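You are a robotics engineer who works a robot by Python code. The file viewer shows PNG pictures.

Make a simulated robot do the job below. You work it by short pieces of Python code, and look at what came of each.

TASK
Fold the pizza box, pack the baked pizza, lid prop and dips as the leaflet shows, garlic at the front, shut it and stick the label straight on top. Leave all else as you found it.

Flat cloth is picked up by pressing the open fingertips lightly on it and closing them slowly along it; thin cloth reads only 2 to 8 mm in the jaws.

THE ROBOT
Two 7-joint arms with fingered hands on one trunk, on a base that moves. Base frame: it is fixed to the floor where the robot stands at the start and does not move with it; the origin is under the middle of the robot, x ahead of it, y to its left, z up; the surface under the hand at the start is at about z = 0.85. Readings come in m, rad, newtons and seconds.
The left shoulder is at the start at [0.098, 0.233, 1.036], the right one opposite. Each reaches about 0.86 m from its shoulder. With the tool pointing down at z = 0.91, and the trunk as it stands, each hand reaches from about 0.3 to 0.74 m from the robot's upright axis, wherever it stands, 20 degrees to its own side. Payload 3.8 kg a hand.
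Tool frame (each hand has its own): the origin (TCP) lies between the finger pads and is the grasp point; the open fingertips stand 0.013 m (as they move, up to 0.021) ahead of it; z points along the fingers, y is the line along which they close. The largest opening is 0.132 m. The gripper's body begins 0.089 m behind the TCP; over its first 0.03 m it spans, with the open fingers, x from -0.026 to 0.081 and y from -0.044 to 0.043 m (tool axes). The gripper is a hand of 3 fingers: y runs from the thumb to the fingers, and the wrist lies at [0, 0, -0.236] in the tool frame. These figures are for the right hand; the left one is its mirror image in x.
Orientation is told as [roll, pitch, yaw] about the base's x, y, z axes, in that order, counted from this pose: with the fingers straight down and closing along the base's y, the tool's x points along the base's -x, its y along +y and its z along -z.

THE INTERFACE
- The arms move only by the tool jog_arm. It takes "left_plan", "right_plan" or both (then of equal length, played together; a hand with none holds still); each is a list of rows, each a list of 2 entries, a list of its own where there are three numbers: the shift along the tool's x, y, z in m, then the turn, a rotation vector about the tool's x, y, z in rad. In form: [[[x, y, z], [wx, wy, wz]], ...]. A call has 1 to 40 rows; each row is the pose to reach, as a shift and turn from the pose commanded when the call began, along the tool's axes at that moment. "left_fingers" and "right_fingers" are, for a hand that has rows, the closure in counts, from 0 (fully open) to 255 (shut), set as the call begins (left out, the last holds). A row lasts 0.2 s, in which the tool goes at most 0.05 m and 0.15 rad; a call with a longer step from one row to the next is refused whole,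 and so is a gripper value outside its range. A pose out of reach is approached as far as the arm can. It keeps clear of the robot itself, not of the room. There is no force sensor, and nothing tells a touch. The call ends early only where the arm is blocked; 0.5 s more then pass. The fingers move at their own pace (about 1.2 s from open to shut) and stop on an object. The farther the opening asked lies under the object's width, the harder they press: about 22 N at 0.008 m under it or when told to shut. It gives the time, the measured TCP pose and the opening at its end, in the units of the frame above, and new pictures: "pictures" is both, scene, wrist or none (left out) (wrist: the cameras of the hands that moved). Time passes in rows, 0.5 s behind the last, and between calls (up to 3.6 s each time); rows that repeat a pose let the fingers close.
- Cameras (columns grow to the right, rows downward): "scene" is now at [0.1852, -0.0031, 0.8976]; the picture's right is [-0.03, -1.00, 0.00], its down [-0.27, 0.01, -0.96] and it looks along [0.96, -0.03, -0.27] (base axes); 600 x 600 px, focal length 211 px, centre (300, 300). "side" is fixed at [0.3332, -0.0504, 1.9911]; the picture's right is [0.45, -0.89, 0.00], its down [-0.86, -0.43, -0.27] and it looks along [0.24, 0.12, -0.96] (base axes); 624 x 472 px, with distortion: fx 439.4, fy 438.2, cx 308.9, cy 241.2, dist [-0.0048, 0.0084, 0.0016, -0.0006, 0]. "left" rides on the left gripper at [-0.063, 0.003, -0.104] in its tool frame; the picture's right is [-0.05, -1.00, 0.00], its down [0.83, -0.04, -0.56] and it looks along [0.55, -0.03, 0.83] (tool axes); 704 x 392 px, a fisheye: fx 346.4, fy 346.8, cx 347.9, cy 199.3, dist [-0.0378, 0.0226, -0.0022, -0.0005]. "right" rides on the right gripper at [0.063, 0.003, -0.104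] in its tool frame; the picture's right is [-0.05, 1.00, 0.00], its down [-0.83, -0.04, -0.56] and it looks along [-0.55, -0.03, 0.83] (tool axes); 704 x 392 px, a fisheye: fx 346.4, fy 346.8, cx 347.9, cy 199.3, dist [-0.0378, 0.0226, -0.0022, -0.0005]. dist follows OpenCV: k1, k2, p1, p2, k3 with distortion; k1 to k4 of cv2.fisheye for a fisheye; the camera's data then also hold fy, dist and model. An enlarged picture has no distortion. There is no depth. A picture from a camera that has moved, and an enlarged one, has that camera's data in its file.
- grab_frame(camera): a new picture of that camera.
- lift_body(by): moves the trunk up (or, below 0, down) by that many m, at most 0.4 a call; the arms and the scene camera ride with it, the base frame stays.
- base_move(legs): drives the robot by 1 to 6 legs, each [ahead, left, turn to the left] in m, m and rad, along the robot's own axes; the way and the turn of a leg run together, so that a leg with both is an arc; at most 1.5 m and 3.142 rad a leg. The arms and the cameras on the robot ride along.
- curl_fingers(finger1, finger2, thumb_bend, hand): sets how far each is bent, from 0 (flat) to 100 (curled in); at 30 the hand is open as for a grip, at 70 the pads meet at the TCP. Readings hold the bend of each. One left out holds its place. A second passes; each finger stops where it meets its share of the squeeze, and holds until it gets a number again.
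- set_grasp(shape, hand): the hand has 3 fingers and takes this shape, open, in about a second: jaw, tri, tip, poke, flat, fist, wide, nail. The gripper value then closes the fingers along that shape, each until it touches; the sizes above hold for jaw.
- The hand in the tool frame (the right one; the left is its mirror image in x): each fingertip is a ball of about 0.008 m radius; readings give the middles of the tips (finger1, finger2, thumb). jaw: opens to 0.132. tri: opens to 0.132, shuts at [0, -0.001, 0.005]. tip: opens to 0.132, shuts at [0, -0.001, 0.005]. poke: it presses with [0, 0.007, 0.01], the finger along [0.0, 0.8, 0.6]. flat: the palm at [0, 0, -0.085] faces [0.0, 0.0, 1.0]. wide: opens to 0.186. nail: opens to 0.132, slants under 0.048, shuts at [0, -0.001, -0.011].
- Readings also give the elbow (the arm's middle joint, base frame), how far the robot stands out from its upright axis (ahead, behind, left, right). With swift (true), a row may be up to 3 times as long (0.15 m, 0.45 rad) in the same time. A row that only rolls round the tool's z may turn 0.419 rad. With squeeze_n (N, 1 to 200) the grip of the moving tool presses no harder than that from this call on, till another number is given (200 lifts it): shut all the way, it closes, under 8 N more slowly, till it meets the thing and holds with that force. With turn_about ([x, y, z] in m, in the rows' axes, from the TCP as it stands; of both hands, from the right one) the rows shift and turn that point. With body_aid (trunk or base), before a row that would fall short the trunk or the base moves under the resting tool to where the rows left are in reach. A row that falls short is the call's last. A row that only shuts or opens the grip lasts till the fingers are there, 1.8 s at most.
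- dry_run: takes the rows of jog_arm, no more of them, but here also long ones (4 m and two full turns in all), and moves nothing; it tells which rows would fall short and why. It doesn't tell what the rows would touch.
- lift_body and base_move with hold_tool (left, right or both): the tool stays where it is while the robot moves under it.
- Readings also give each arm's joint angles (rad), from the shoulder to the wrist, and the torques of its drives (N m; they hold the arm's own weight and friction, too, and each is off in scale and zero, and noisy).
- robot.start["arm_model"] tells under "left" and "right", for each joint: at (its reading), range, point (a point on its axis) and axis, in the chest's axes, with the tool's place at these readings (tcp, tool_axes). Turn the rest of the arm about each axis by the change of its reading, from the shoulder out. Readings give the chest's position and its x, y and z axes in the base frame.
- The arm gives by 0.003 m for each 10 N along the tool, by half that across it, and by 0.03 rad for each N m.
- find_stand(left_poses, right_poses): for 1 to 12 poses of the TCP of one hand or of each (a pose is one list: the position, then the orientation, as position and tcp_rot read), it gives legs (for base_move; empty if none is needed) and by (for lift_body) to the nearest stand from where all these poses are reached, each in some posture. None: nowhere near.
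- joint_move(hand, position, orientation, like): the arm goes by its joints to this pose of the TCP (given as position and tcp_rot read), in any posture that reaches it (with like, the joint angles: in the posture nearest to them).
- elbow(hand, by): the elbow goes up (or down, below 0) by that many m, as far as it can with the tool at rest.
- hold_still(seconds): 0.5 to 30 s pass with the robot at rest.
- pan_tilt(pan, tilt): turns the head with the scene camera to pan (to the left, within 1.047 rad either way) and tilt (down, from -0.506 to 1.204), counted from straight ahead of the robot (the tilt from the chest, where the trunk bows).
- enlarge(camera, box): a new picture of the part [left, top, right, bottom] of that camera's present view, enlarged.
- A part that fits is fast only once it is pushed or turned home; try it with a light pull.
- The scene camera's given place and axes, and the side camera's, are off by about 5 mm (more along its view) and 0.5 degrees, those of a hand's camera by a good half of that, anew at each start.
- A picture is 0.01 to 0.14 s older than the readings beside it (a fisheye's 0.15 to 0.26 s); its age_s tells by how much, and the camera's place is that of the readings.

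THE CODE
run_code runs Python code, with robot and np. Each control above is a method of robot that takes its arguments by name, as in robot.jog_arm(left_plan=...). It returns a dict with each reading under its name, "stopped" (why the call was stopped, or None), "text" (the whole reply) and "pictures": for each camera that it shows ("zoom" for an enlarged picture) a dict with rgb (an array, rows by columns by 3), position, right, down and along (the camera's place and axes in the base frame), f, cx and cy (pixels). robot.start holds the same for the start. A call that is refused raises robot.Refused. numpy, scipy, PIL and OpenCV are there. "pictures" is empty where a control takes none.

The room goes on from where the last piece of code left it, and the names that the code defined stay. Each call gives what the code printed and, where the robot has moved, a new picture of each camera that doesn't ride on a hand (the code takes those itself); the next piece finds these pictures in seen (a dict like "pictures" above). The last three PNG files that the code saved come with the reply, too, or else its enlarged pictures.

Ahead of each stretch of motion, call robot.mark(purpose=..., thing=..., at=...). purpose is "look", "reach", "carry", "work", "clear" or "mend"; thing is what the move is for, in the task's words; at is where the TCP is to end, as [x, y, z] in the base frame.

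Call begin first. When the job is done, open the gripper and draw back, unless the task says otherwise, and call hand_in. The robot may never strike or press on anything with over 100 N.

Request:
begin()

```text
The code runs in /workdir/runs/start0.
time: 0.0
left_position: [0.433, 0.0688, 1.0277]
left_tcp_rot: [-0.001, -0.002, -0.001]
left_gripper_width: 0.1318
left_shape: jaw
left_bend: [30.0, 30.0, 30.0]
left_fingertips: [[-0.0118, 0.0742, 0.0049], [0.0119, 0.0746, 0.0051], [-0.0004, -0.0748, 0.0045]]
left_joint angles: [2.346, 0.946, -1.033, 1.77, -1.14, 1.923, -0.096]
left_joint torques: [15.41, 2.6, 4.03, 0.48, -0.35, 0.02, -0.23]
left_elbow: [0.3812, 0.3371, 1.1485]
right_position: [0.2974, -0.2218, 1.0559]
right_tcp_rot: [0.0, 0.002, -0.001]
right_gripper_width: 0.1322
right_shape: jaw
right_bend: [30.0, 30.0, 30.0]
right_fingertips: [[0.0119, 0.0746, 0.0047], [-0.0122, 0.0741, 0.0056], [0.0003, -0.0753, 0.0039]]
right_joint angles: [0.791, 2.477, 0.433, 2.129, -0.501, 1.571, 2.449]
right_joint torques: [3.11, 5.4, 3.2, -4.33, 0.01, 0.0, 0.03]
right_elbow: [0.0959, -0.4427, 1.265]
trunk travel left (down, up): [-0.325, 0.157]
robot x, y, heading: [0.0009, -0.0003, -0.002]
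stands out: [0.521, 0.283, 0.406, 0.519]
chest position: [0.0512, -0.0012, 1.0247]
chest axes: [[0.8578, 0.0, -0.514], [0.0, 1.0, 0.0], [0.514, 0.0, 0.8578]]
head pan, tilt: [-0.031, 0.272]
at 0 s; pictures: scene, side
```

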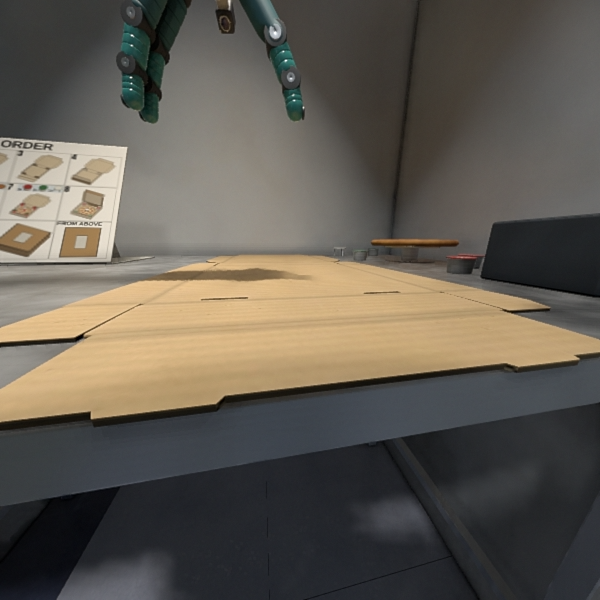

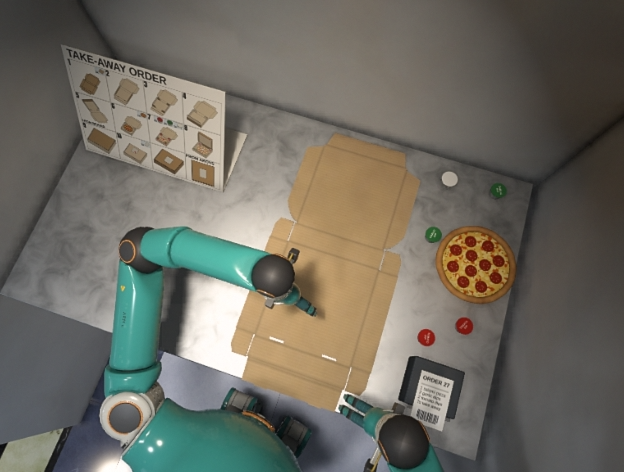

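```python
from PIL import Image
import cv2, json
print(robot.start.keys())
def save(p,name,scale=1):
    im=Image.fromarray(p['rgb'])
    if scale!=1: im=im.resize((int(im.width*scale),int(im.height*scale)),Image.LANCZOS)
    im.save(name)
r=robot.enlarge(camera='side',box=[55,35,235,200])
print(r['text']); print(r['pictures']['zoom']['rgb'].shape)
save(r['pictures']['zoom'],'a.png')
r=robot.enlarge(camera='scene',box=[0,130,135,270])
save(r['pictures']['zoom'],'b.png')
r=robot.enlarge(camera='side',box=[380,150,560,450])
save(r['pictures']['zoom'],'c.png')
print({k:v for k,v in r['pictures']['zoom'].items() if k!='rgb'})
print(robot.start['arm_model'])
```

```text
dict_keys(['stopped', 'text', 'time', 'left_position', 'left_tcp_rot', 'left_gripper_width', 'left_shape', 'left_bend', 'left_fingertips', 'left_joint angles', 'left_joint torques', 'left_elbow', 'right_position', 'right_tcp_rot', 'right_gripper_width', 'right_shape', 'right_bend', 'right_fingertips', 'right_joint angles', 'right_joint torques', 'right_elbow', 'trunk travel left (down, up)', 'robot x, y, heading', 'stands out', 'chest position', 'chest axes', 'head pan, tilt', 'pictures', 'arm_model'])
2.84 times; it has an f, cx and cy of its own
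(471, 624, 3)
{'position': array([ 0.3332, -0.0504,  1.9911]), 'right': array([ 0.4503, -0.8929,  0.    ]), 'down': array([-0.859 , -0.4332, -0.2729]), 'along': array([ 0.2437,  0.1229, -0.962 ]), 'f': 688.0, 'cx': 119.8, 'cy': 143.8, 'age_s': 0.027}
{'left': {'at': [2.3459, 0.94614, -1.03306, 1.76959, -1.13935, 1.92388, -0.09529], 'range': [[-1.15192, 2.96706], [-0.40143, 2.56563], [-2.56563, 2.56563], [0.03491, 2.51327], [-2.86234, 2.86234], [-2.00713, 2.00713], [-3.00197, 3.00197]], 'point': [[0.02, 0.1739, 0.0], [0.0346, 0.2327, 0.0331], [0.0897, 0.2723, 0.102], [0.2188, 0.3392, 0.2771], [0.2257, 0.257, 0.3333], [0.2051, 0.068, 0.4026], [0.2334, 0.068, 0.3554]], 'axis': [[0.0, -0.9553, -0.2955], [-0.6997, -0.2111, 0.6825], [-0.5704, -0.4102, -0.7116], [0.8213, -0.2731, -0.5008], [0.1018, 0.934, -0.3425], [0.8533, 0.095, 0.5126], [-0.515, 0.0001, 0.8572]], 'slides': [False, False, False, False, False, False, False], 'tcp': [0.3268, 0.068, 0.2], 'tool_axes': [[-0.8572, 0.0002, -0.515], [0.0002, 1.0, 0.0], [0.515, -0.0001, -0.8572]]}, 'right': {'at': [0.79116, 2.47575, 0.43249, 2.1286, -0.50039, 1.57149, 2.44852], 'range': [[-1.15192, 2.96706], [-0.40143, 2.56563], [-2.56563, 2.56563], [0.03491, 2.51327], [-2.86234, 2.86234], [-2.00713, 2.00713], [-3.00197, 3.00197]], 'point': [[0.02, -0.1739, 0.0], [0.0345, -0.2411, 0.0058], [-0.0046, -0.3057, 0.0662], [-0.0843, -0.4419, 0.2303], [-0.0361, -0.3777, 0.2895], [0.0747, -0.222, 0.3561], [0.103, -0.222, 0.309]], 'axis': [[0.0, -0.9553, 0.2955], [-0.703, -0.2102, -0.6794], [-0.4045, -0.6676, 0.625], [-0.8258, 0.5604, 0.0641], [0.5476, 0.7693, 0.3291], [-0.6597, 0.6389, -0.3958], [0.5144, -0.0001, -0.8575]], 'slides': [False, False, False, False, False, False, False], 'tcp': [0.1963, -0.222, 0.1535], 'tool_axes': [[-0.8575, 0.0001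, -0.5144], [0.0001, 1.0, -0.0001], [0.5144, -0.0001, -0.8575]]}}
at 0 s; pictures: a.png, b.png, c.png
```

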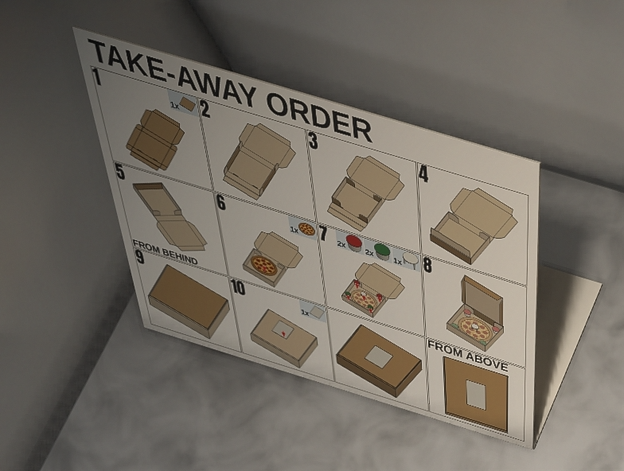

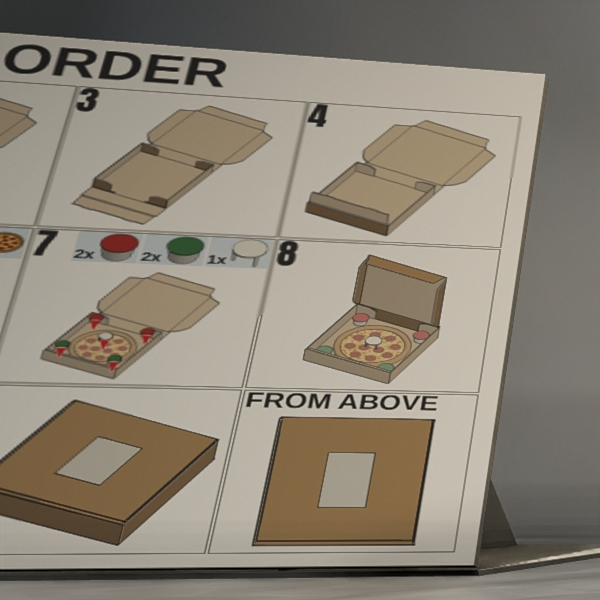

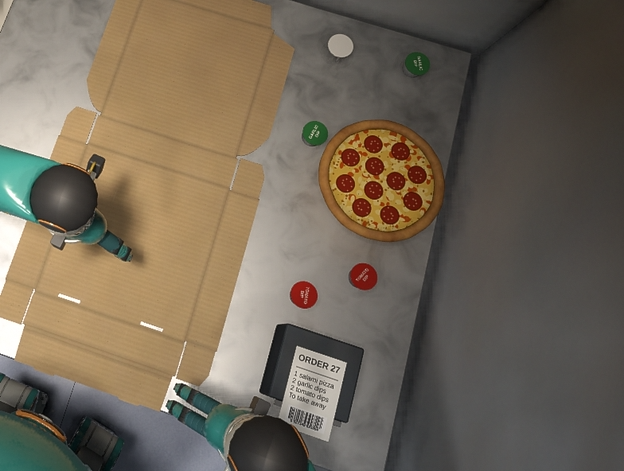

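```python
def zoom(cam,box,name,scale=1):
    r=robot.enlarge(camera=cam,box=box)
    p=r['pictures']['zoom']
    save(p,name,scale)
    return p
zoom('side',[70,55,150,115],'a.png',1.6)
zoom('side',[140,75,230,140],'b.png',1.6)
zoom('side',[75,90,165,170],'c.png',1.6)
```

```text
at 0 s; pictures: a.png, b.png, c.png
```

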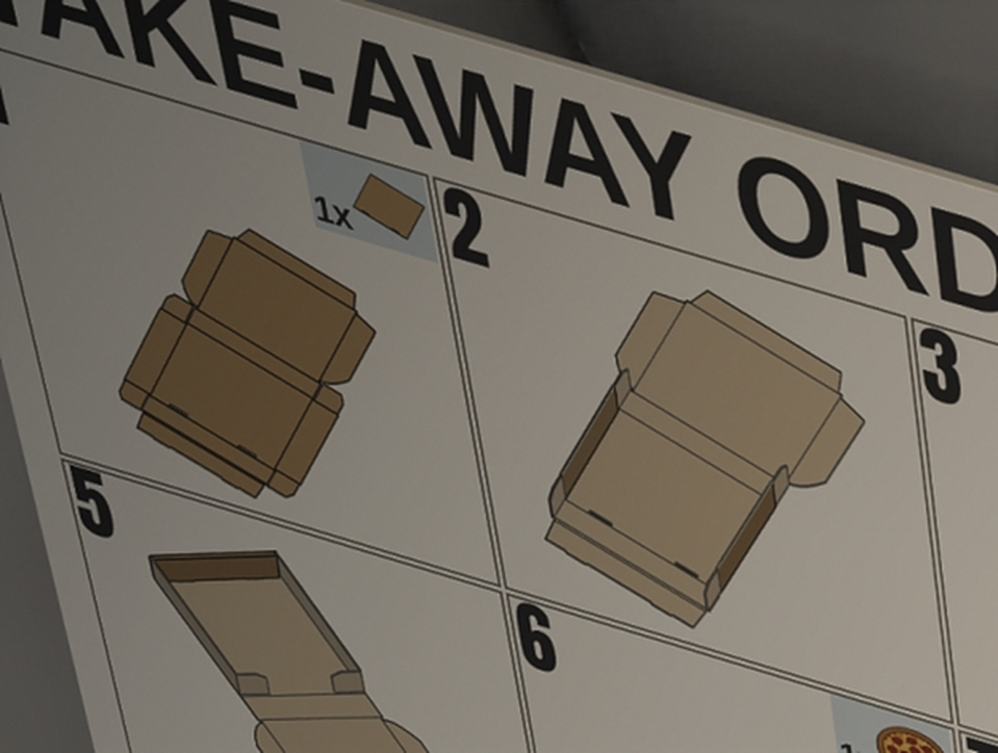

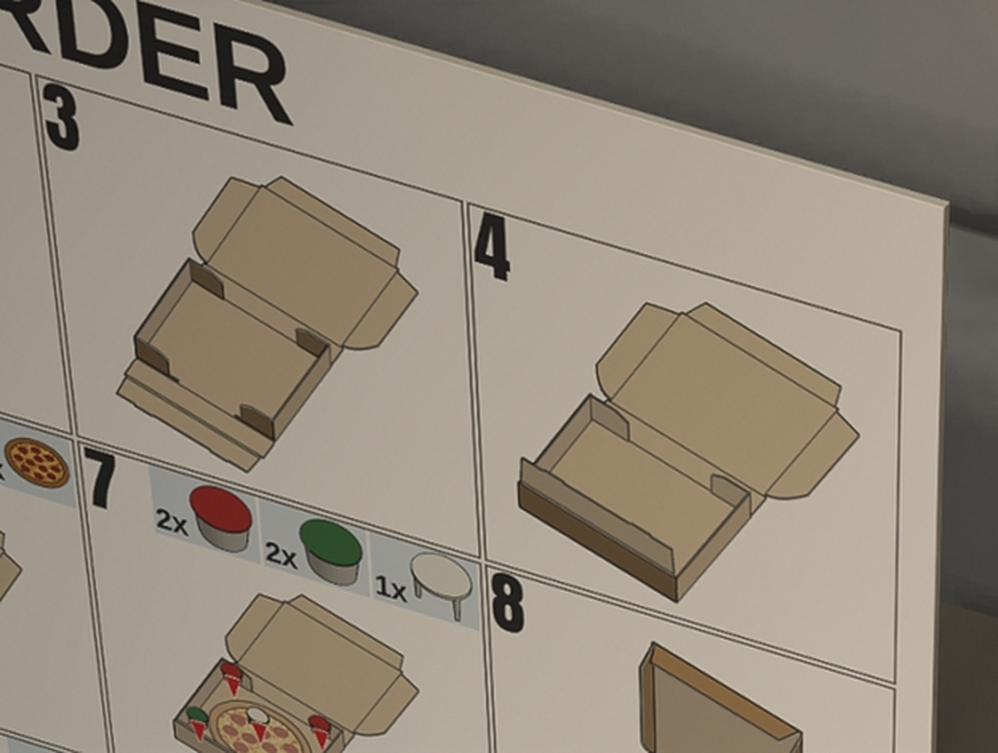

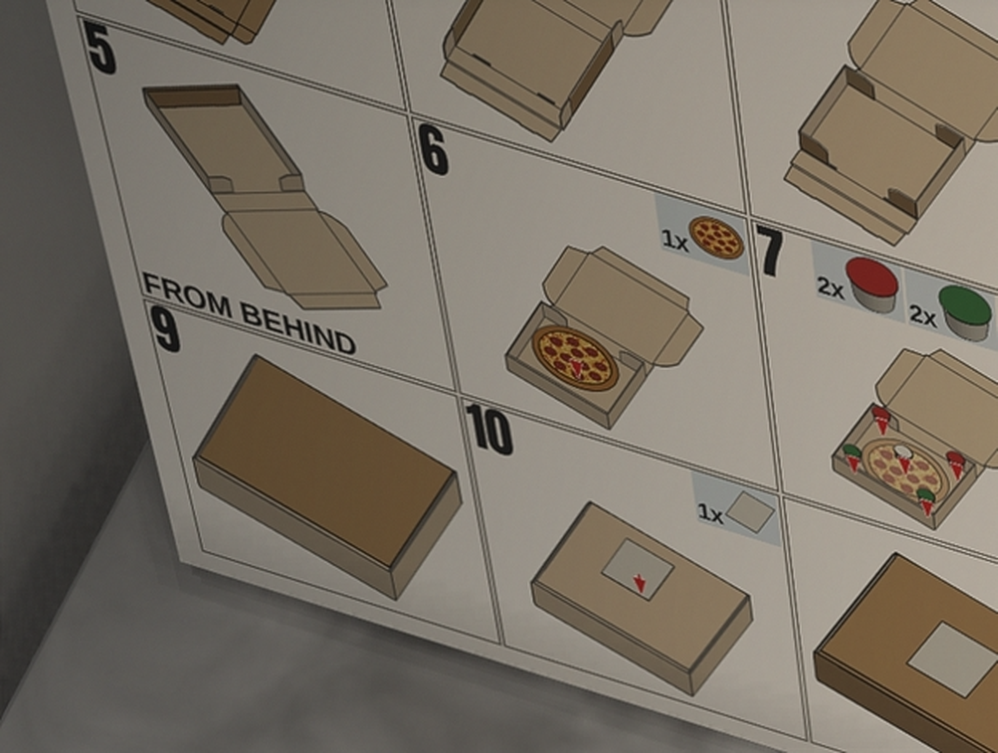

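```python
zoom('scene',[10,145,70,190],'a.png',1.5)
zoom('scene',[60,145,125,190],'b.png',1.5)
zoom('scene',[0,180,65,225],'c.png',1.5)
```

```text
at 0 s; pictures: a.png, b.png, c.png
```

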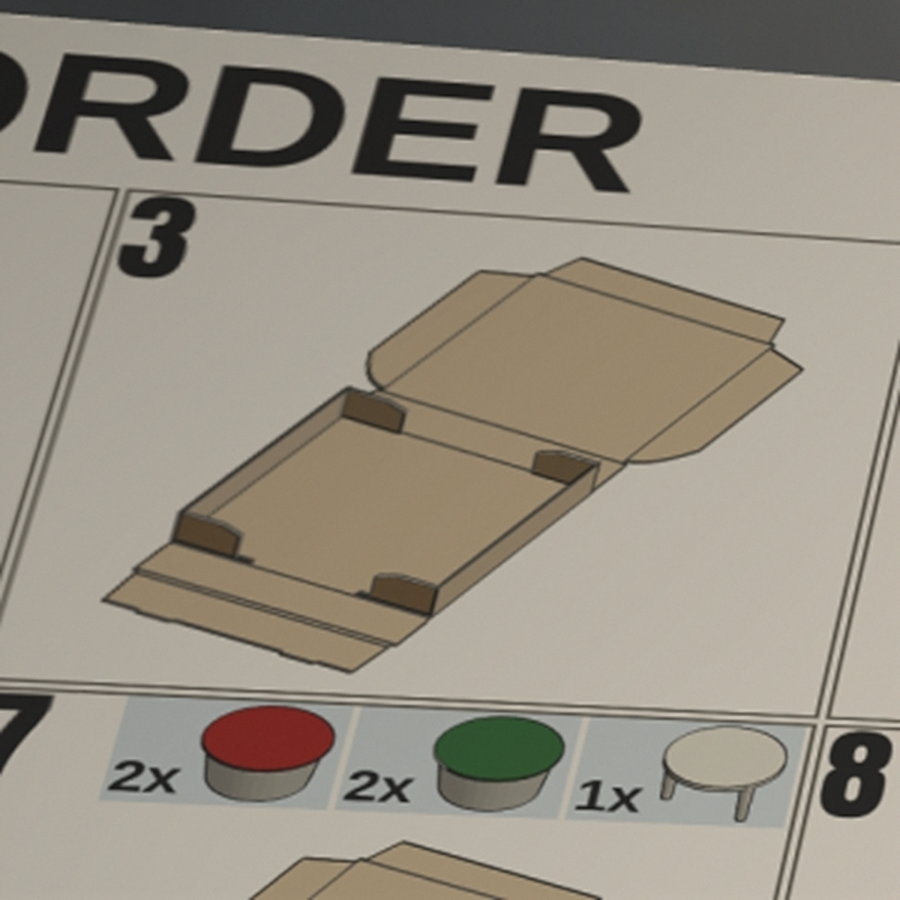

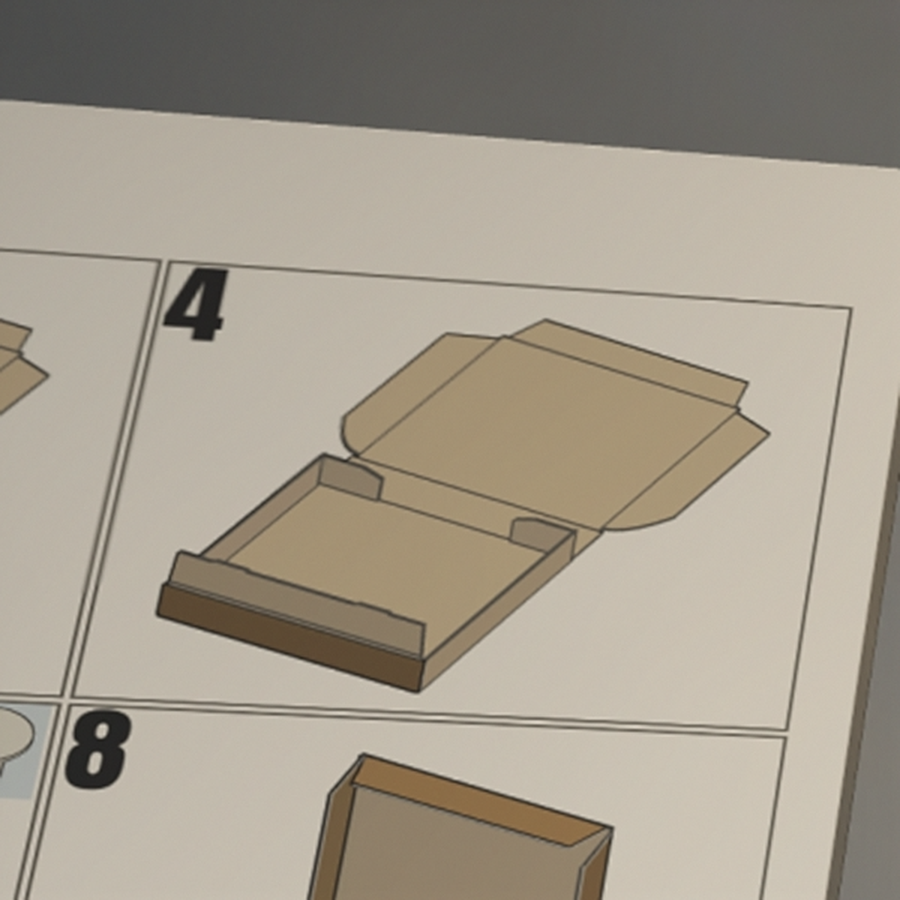

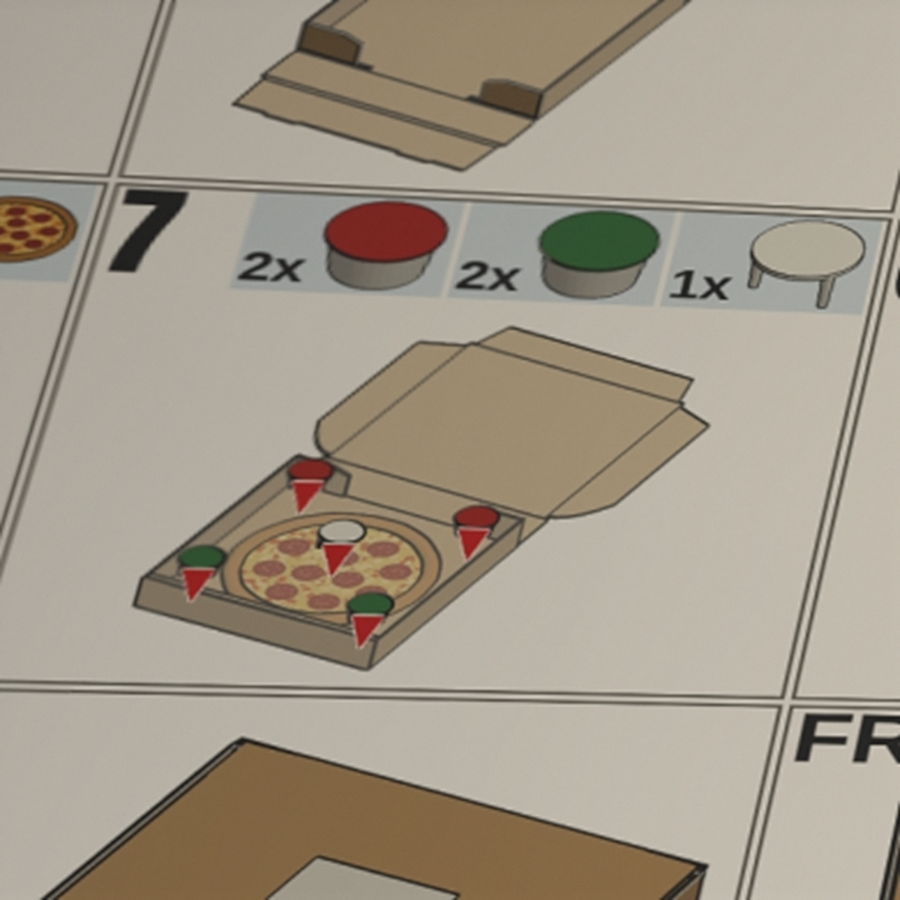

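```python
zoom('scene',[55,180,120,228],'c.png',1.5)
def proj(p,X):
    X=np.atleast_2d(X)-p['position']
    x=X@p['right'];y=X@p['down'];z=X@p['along']
    a=x/z;b=y/z
    m=p.get('model')
    if m and 'fish' in str(m):
        r=np.hypot(a,b); th=np.arctan2(np.hypot(x,y),z); k=p['dist']
        thd=th*(1+k[0]*th**2+k[1]*th**4+k[2]*th**6+k[3]*th**8)
        rr=np.hypot(x,y)+1e-12
        a=x/rr*thd;b=y/rr*thd
    elif 'dist' in p and p['dist'] is not None:
        k=p['dist'];r2=a*a+b*b
        s=1+k[0]*r2+k[1]*r2**2+k[4]*r2**3
        a,b=a*s+2*k[2]*a*b+k[3]*(r2+2*a*a), b*s+k[2]*(r2+2*b*b)+2*k[3]*a*b
    return np.stack([p['f']*a+p['cx'],p.get('fy',p['f'])*b+p['cy']],-1)
def ray(p,uv):
    u,v=uv
    a=(u-p['cx'])/p['f'];b=(v-p['cy'])/p.get('fy',p['f'])
    m=p.get('model')
    if m and 'fish' in str(m):
        thd=np.hypot(a,b);th=thd;k=p['dist']
        for i in range(20): th=thd/(1+k[0]*th**2+k[1]*th**4+k[2]*th**6+k[3]*th**8)
        d=np.array([a/(thd+1e-12)*np.sin(th),b/(thd+1e-12)*np.sin(th),np.cos(th)])
    elif 'dist' in p and p['dist'] is not None:
        q=cv2.undistortPoints(np.array([[[a,b]]],float),np.eye(3),np.array(p['dist'],float))[0,0]
        d=np.array([q[0],q[1],1])
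    else: d=np.array([a,b,1])
    w=d[0]*p['right']+d[1]*p['down']+d[2]*p['along']
    return w/np.linalg.norm(w)
def onz(p,uv,z):
    d=ray(p,uv);t=(z-p['position'][2])/d[2]
    return p['position']+t*d
def tri(obs):
    A=np.zeros((3,3));b=np.zeros(3)
    for p,uv in obs:
        d=ray(p,uv);M=np.eye(3)-np.outer(d,d);A+=M;b+=M@p['position']
    X=np.linalg.solve(A,b)
    return X,[float(np.linalg.norm(np.cross(X-p['position'],ray(p,uv)))) for p,uv in obs]
def topview(p,z,xr,yr,res=0.001,grid=0.05):
    xs=np.arange(xr[1],xr[0],-res);ys=np.arange(yr[1],yr[0],-res)
    Y,X=np.meshgrid(ys,xs)
    P=np.stack([X.ravel(),Y.ravel(),np.full(X.size,z)],-1)
    uv=proj(p,P).reshape(X.shape+(2,)).astype(np.float32)
    im=cv2.remap(p['rgb'],uv[...,0],uv[...,1],cv2.INTER_CUBIC)
    im=np.ascontiguousarray(im)
    if grid:
        for x in np.arange(np.ceil(xr[0]/grid)*grid,xr[1],grid):
            r=int(round((xr[1]-x)/res))
            cv2.putText(im,'%.2f'%x,(0,r),0,0.4,(0,255,255),1)
            for y in np.arange(np.ceil(yr[0]/grid)*grid,yr[1],grid):
                c=int(round((yr[1]-y)/res)); cv2.drawMarker(im,(c,r),(0,0,255),cv2.MARKER_CROSS,5,1)
        for y in np.arange(np.ceil(yr[0]/grid)*grid,yr[1],grid):
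            c=int(round((yr[1]-y)/res)); cv2.putText(im,'%.2f'%y,(c-15,10),0,0.35,(0,255,255),1)
    return im
S0=robot.start['pictures']['side'];C0=robot.start['pictures']['scene']
print({k:v for k,v in S0.items() if k!='rgb'})
Z=zoom('side',[220,120,540,440],'b.png')
Image.fromarray(topview(Z,0.85,(0.15,1.1),(-0.6,0.3))).save('a.png')
```

```text
{'position': array([ 0.3332, -0.0504,  1.9911]), 'right': array([ 0.4503, -0.8929,  0.    ]), 'down': array([-0.859 , -0.4332, -0.2729]), 'along': array([ 0.2437,  0.1229, -0.962 ]), 'f': 439.4, 'cx': 308.9, 'cy': 241.2, 'fy': 438.2, 'dist': array([-0.0048,  0.0084,  0.0016, -0.0006,  0.    ]), 'model': 'radial', 'age_s': 0.027}
at 0 s; pictures: c.png, b.png, a.png
```

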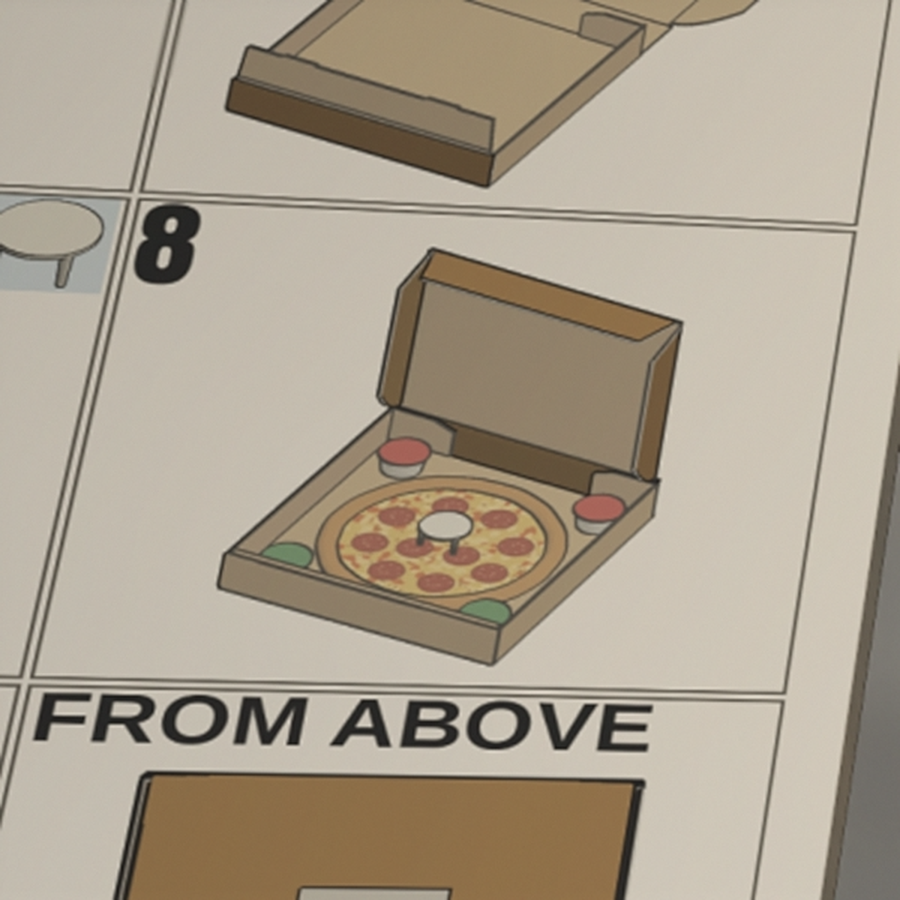

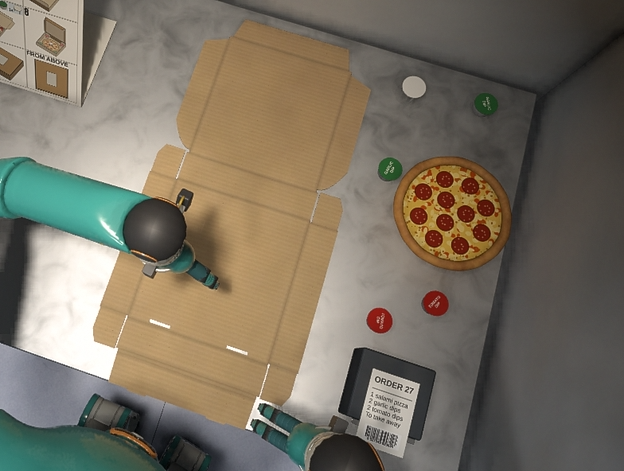

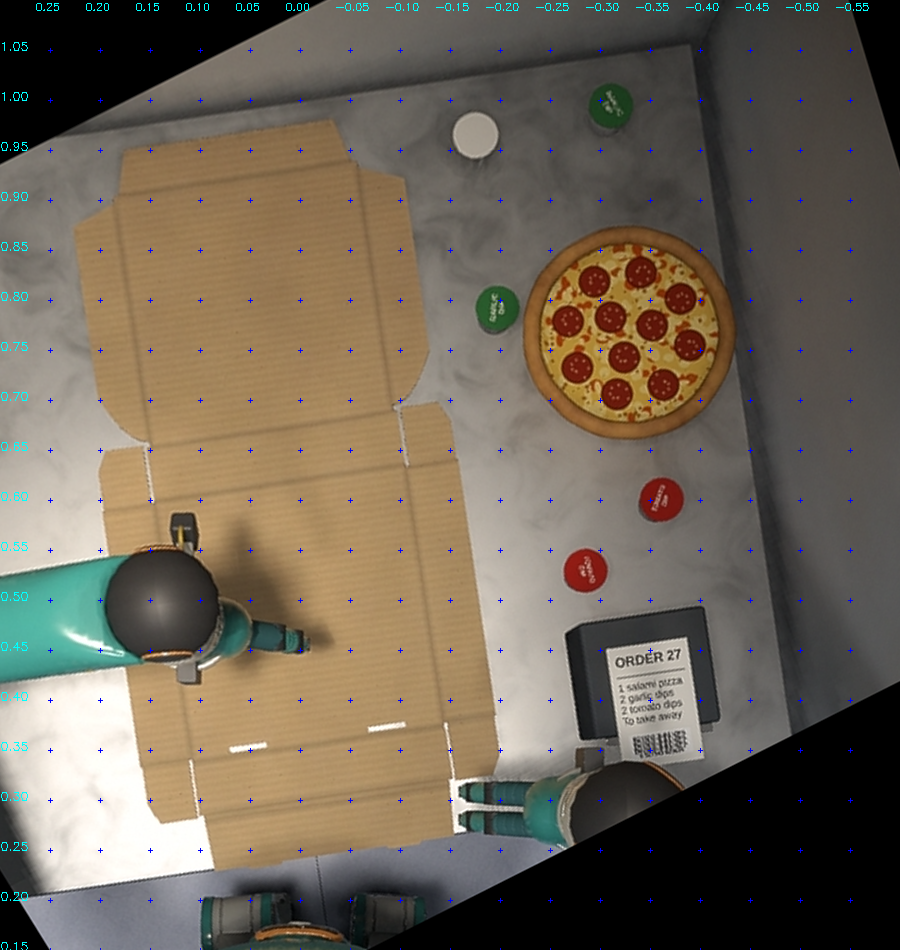

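```python
L0=robot.grab_frame(camera='left')['pictures']['left'];R0=robot.grab_frame(camera='right')['pictures']['right']
save(L0,'a.png',1.5);save(R0,'b.png',1.5)
print({k:v for k,v in L0.items() if k!='rgb'})
zoom('scene',[320,200,500,310],'c.png',1.6)
```

```text
{'position': array([0.4971, 0.071 , 1.1332]), 'right': array([ 5.310e-02, -9.986e-01, -9.000e-04]), 'down': array([-0.8309, -0.0447,  0.5546]), 'along': array([-0.5538, -0.0287, -0.8321]), 'f': 346.4, 'cx': 347.9, 'cy': 199.3, 'fy': 346.8, 'dist': array([-0.0378,  0.0226, -0.0022, -0.0005]), 'model': 'fisheye', 'age_s': 0.248}
at 0 s; pictures: a.png, b.png, c.png
```

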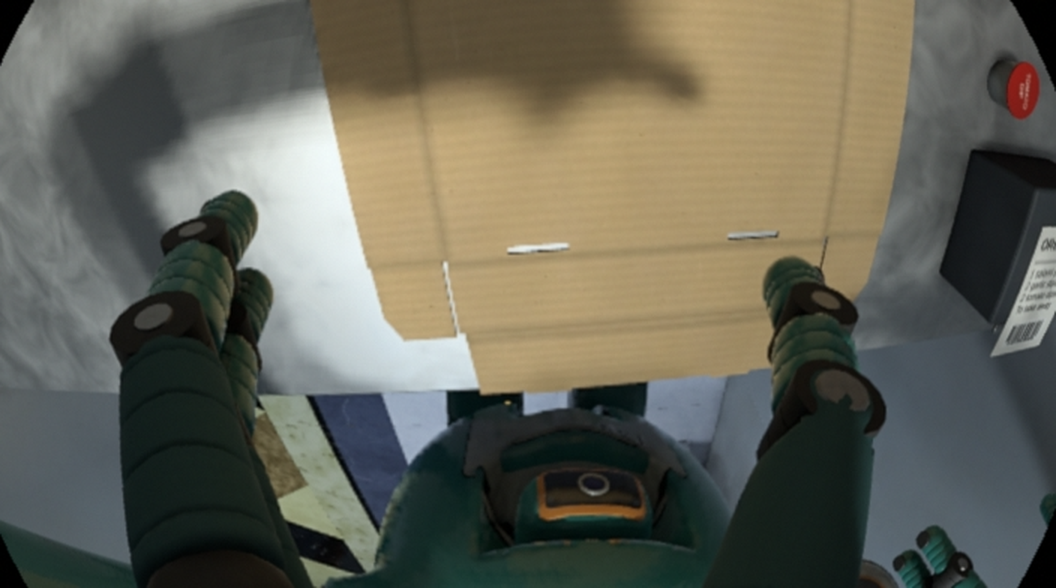

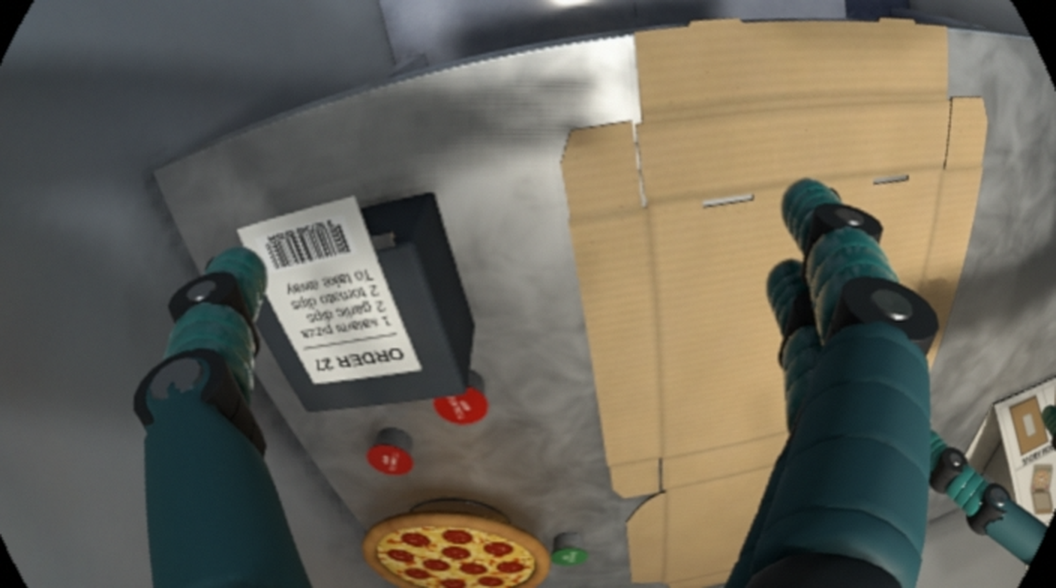

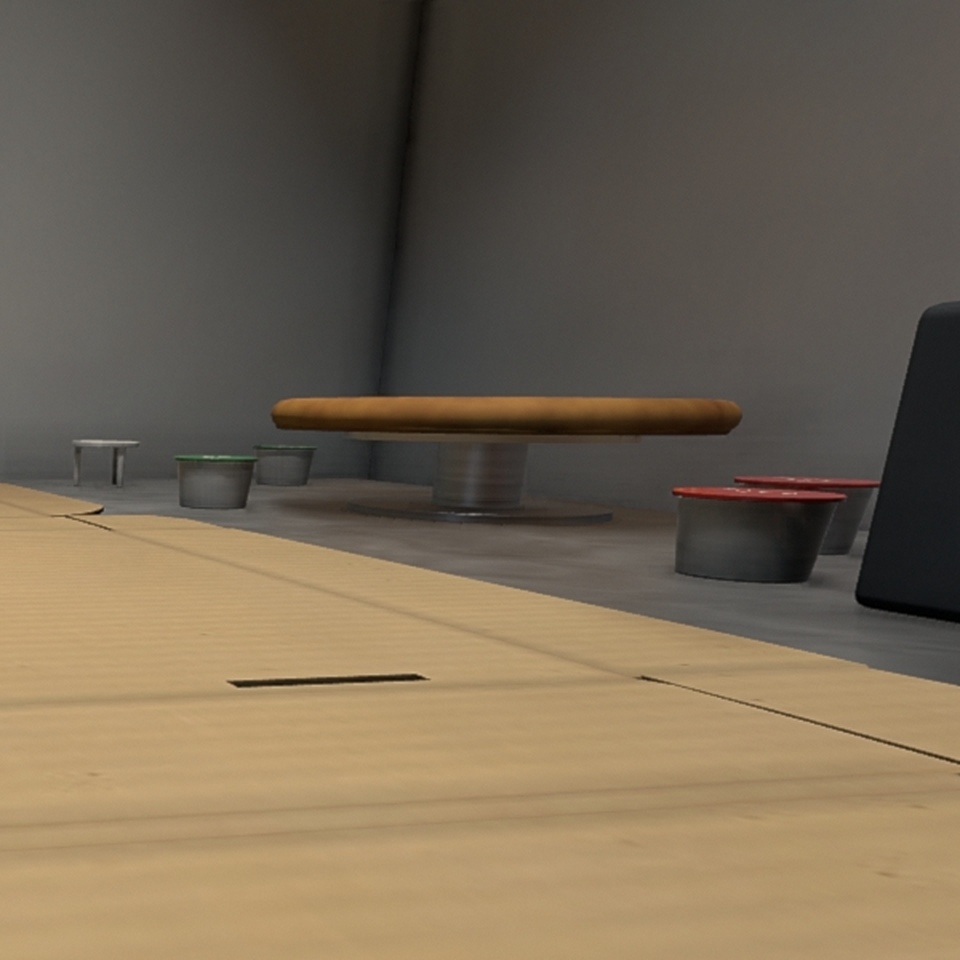

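```python
def zoomp(cam,box):
    return robot.enlarge(camera=cam,box=box)['pictures']['zoom']
Image.fromarray(topview(L0,0.853,(0.2,0.6),(-0.25,0.25),res=0.0005)).save('a.png')
Image.fromarray(topview(R0,0.853,(0.2,0.75),(-0.25,0.25),res=0.0005)).save('b.png')
Zs=zoomp('side',[225,290,385,420])
Image.fromarray(topview(Zs,0.853,(0.2,0.6),(-0.25,0.25),res=0.0005)).save('c.png')
```

```text
at 0 s; pictures: a.png, b.png, c.png
```

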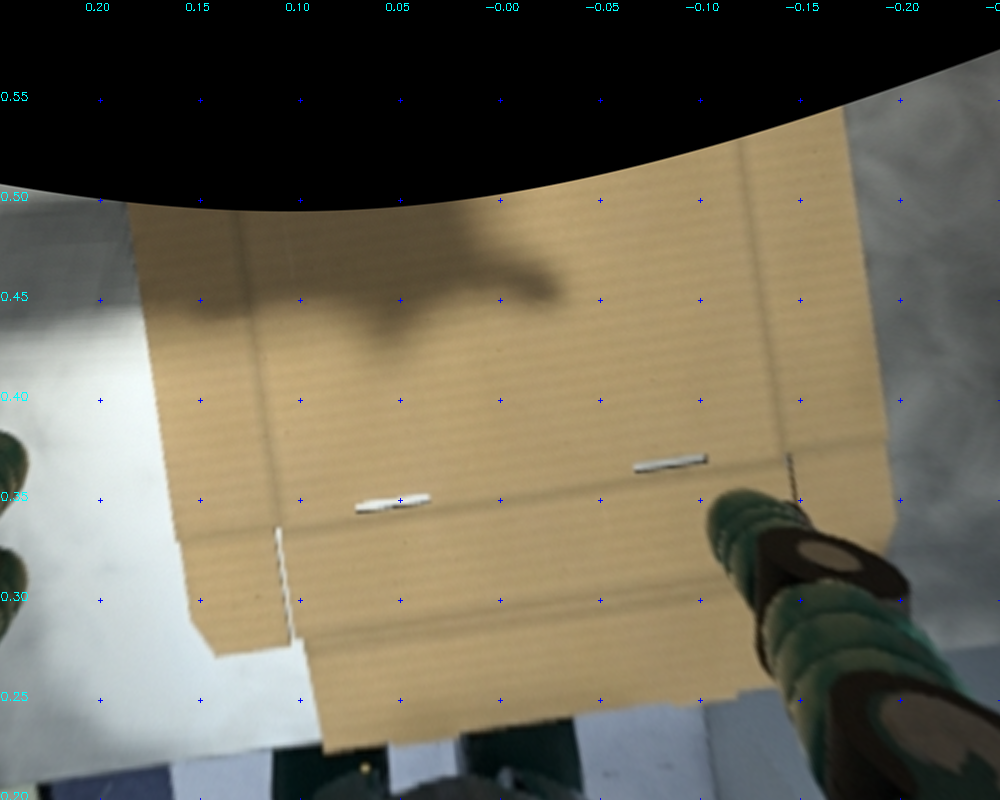

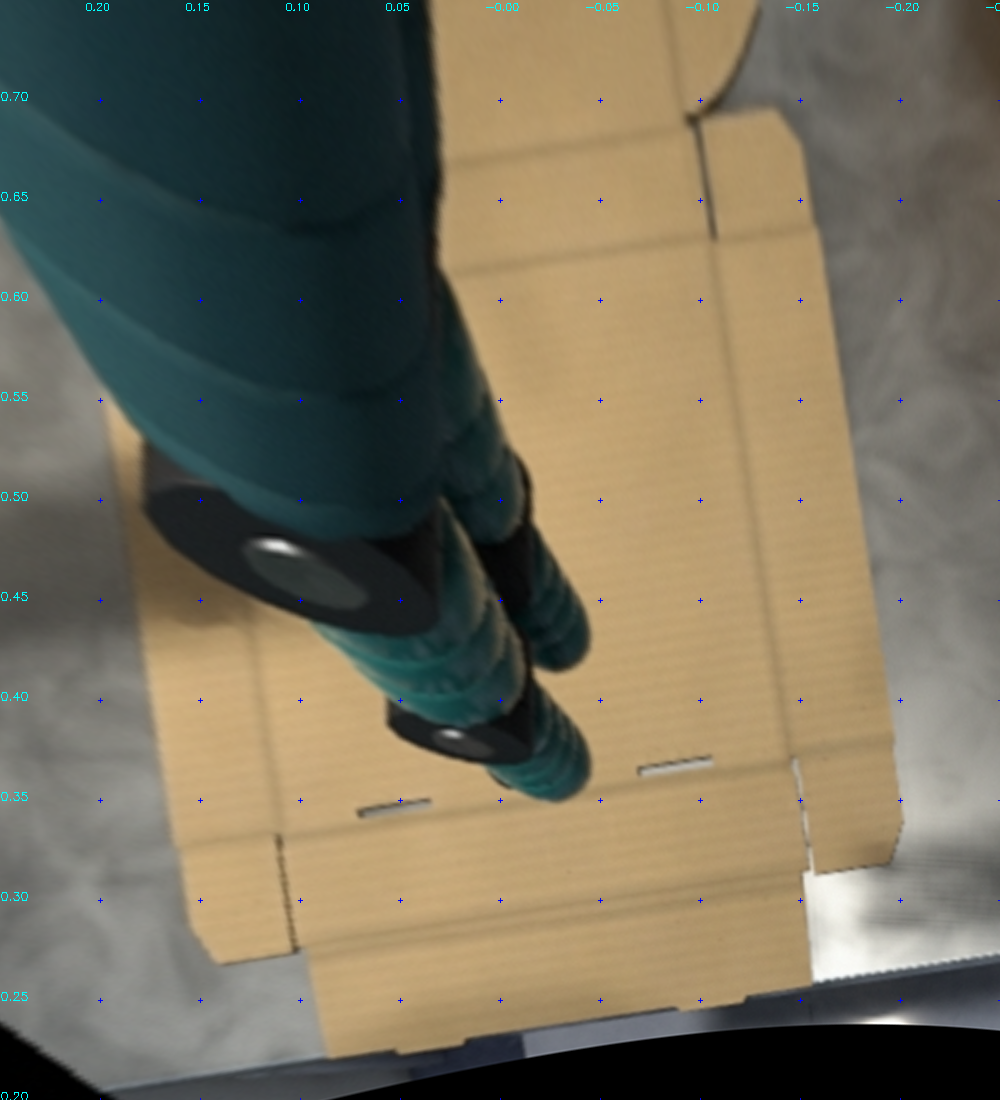

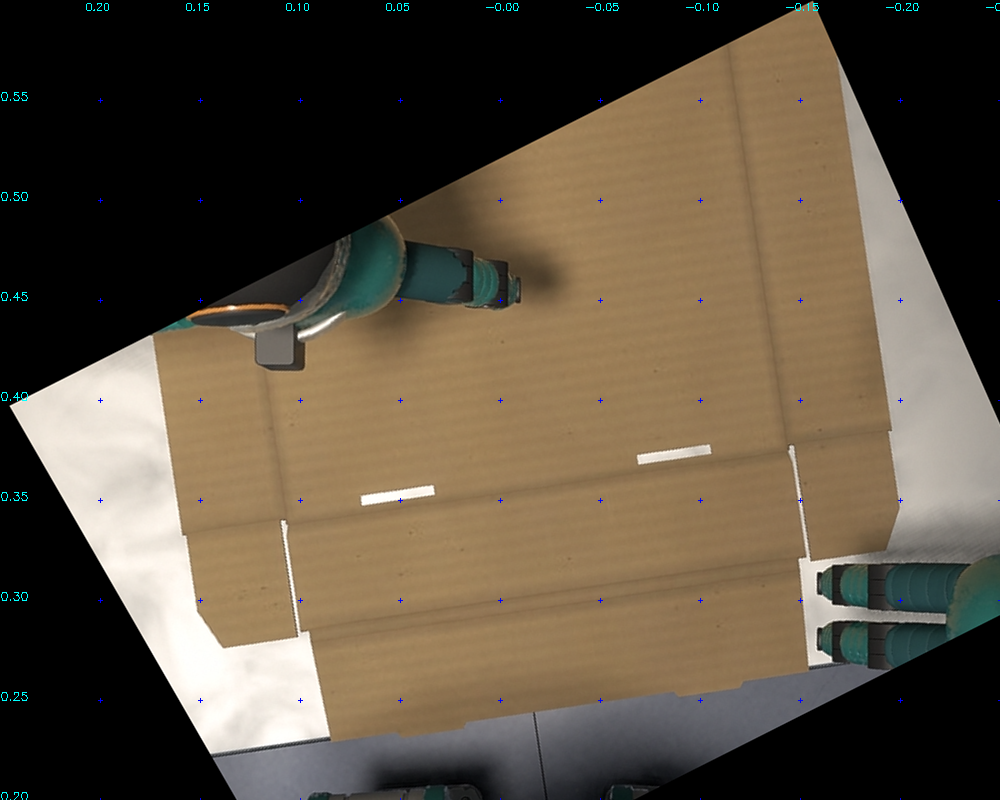

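```python
zoom('scene',[100,0,320,140],'a.png',1.5)
zoom('scene',[265,70,325,130],'b.png',1.3)
zoom('scene',[0,300,130,430],'c.png',1.5)
```

```text
at 0 s; pictures: a.png, b.png, c.png
```

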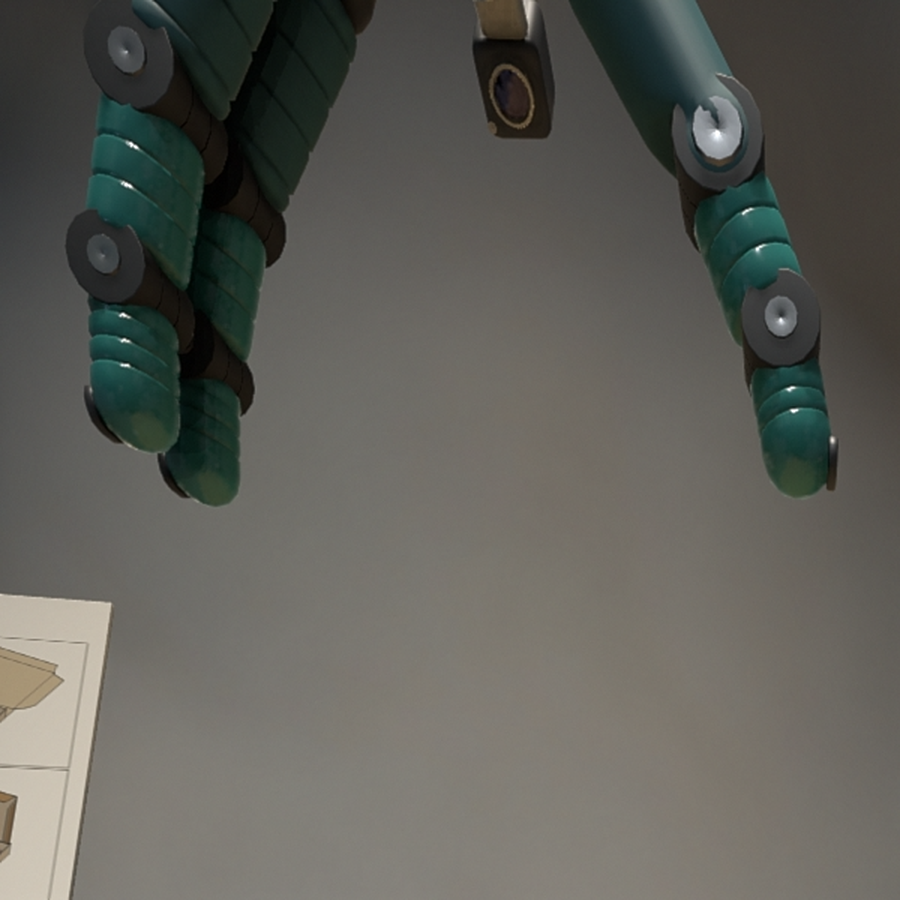

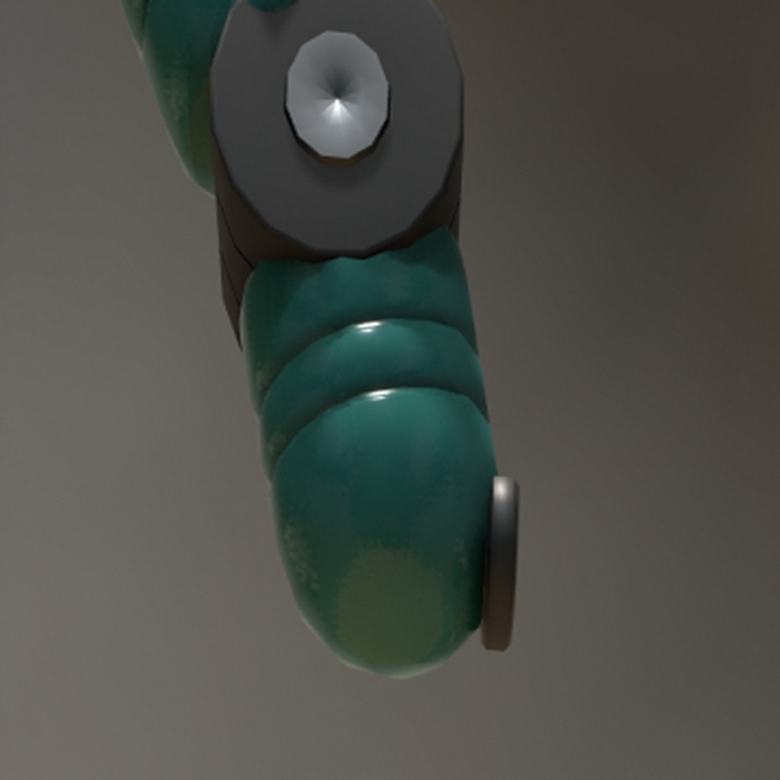

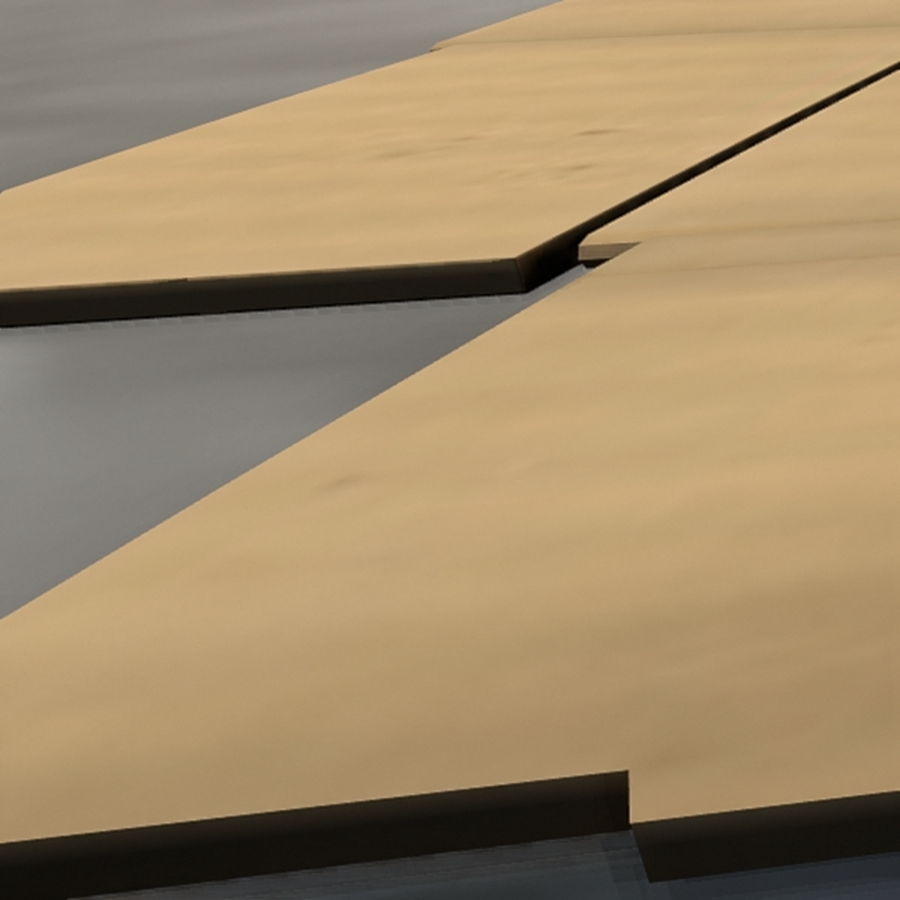

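```python
from scipy.spatial.transform import Rotation as Rot, Slerp
R0m=np.diag([-1.,1,-1])
def rpy2R(r): return Rot.from_euler('xyz',r).as_matrix()@R0m
def R2rpy(R): return Rot.from_matrix(R@R0m).as_euler('xyz')
def Rz(a): return Rot.from_euler('z',a).as_matrix()
def Rx(a): return Rot.from_euler('x',a).as_matrix()
def Ry(a): return Rot.from_euler('y',a).as_matrix()
D=np.pi/180
BOX=dict(o=np.array([0.483,0.0015,0.85]),a=8.2*D)
def B(u,v,w=0): return BOX['o']+Rz(BOX['a'])@np.array([u,v,w])
def toB(X): return Rz(-BOX['a'])@(np.array(X)-BOX['o'])
def boxview(p,w,ur,vr,res=0.0005,grid=0.02,lab=2):
    us=np.arange(ur[1],ur[0],-res);vs=np.arange(vr[1],vr[0],-res)
    V,U=np.meshgrid(vs,us)
    P=np.stack([U.ravel(),V.ravel(),np.full(U.size,w)],-1)@Rz(BOX['a']).T+BOX['o']
    uv=proj(p,P).reshape(U.shape+(2,)).astype(np.float32)
    im=np.ascontiguousarray(cv2.remap(p['rgb'],uv[...,0],uv[...,1],cv2.INTER_CUBIC))
    if grid:
        for i in range(int(np.ceil(ur[0]/grid)),int(ur[1]/grid)+1):
            r=int(round((ur[1]-i*grid)/res))
            if i%lab==0: cv2.putText(im,'%d'%round(i*grid*1000),(0,r+4),0,0.4,(0,255,255),1)
            for j in range(int(np.ceil(vr[0]/grid)),int(vr[1]/grid)+1):
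                c=int(round((vr[1]-j*grid)/res)); cv2.drawMarker(im,(c,r),(0,0,255),cv2.MARKER_CROSS,5 if (i%lab==0 and j%lab==0) else 1,1)
        for j in range(int(np.ceil(vr[0]/grid)),int(vr[1]/grid)+1):
            c=int(round((vr[1]-j*grid)/res))
            if j%lab==0: cv2.putText(im,'%d'%round(j*grid*1000),(c-12,10),0,0.4,(0,255,255),1)
    return im
def sv(im,n): Image.fromarray(im).save(n)
sv(boxview(R0,0.003,(-0.26,0.24),(-0.22,0.22)),'a.png')
Zl=zoomp('side',[270,120,430,290])
sv(boxview(Zl,0.003,(0.08,0.52),(-0.22,0.22)),'b.png')
sv(boxview(S0,0.0,(-0.45,0.6),(-0.55,0.9),res=0.0012,grid=0.05),'c.png')
def pose6(p,R): return list(map(float,p))+list(map(float,R2rpy(R)))
for nm,P in [('far dip',[0.965,-0.305,0.87]),('prop',[0.945,-0.17,0.88])]:
    for tilt in [0,30,50]:
        r=robot.find_stand(right_poses=[pose6(P,Ry(-tilt*D)@R0m)])
        print(nm,tilt,r['text'])
```

```text
far dip 0 legs: None
by: None
far dip 30 legs: [[0.15, -0.075, 0.0], [0.0, 0.0, 0.524]]
by: 0.1
far dip 50 legs: [[0.15, -0.075, 0.0], [0.0, 0.0, 0.524]]
by: 0.1
prop 0 legs: None
by: None
prop 30 legs: [[0.15, -0.075, 0.0], [0.0, 0.0, 0.524]]
by: 0.1
prop 50 legs: [[0.075, -0.075, 0.0], [0.0, 0.0, 0.524]]
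by: 0.0
at 0 s; pictures: scene, side, a.png, b.png, c.png
```

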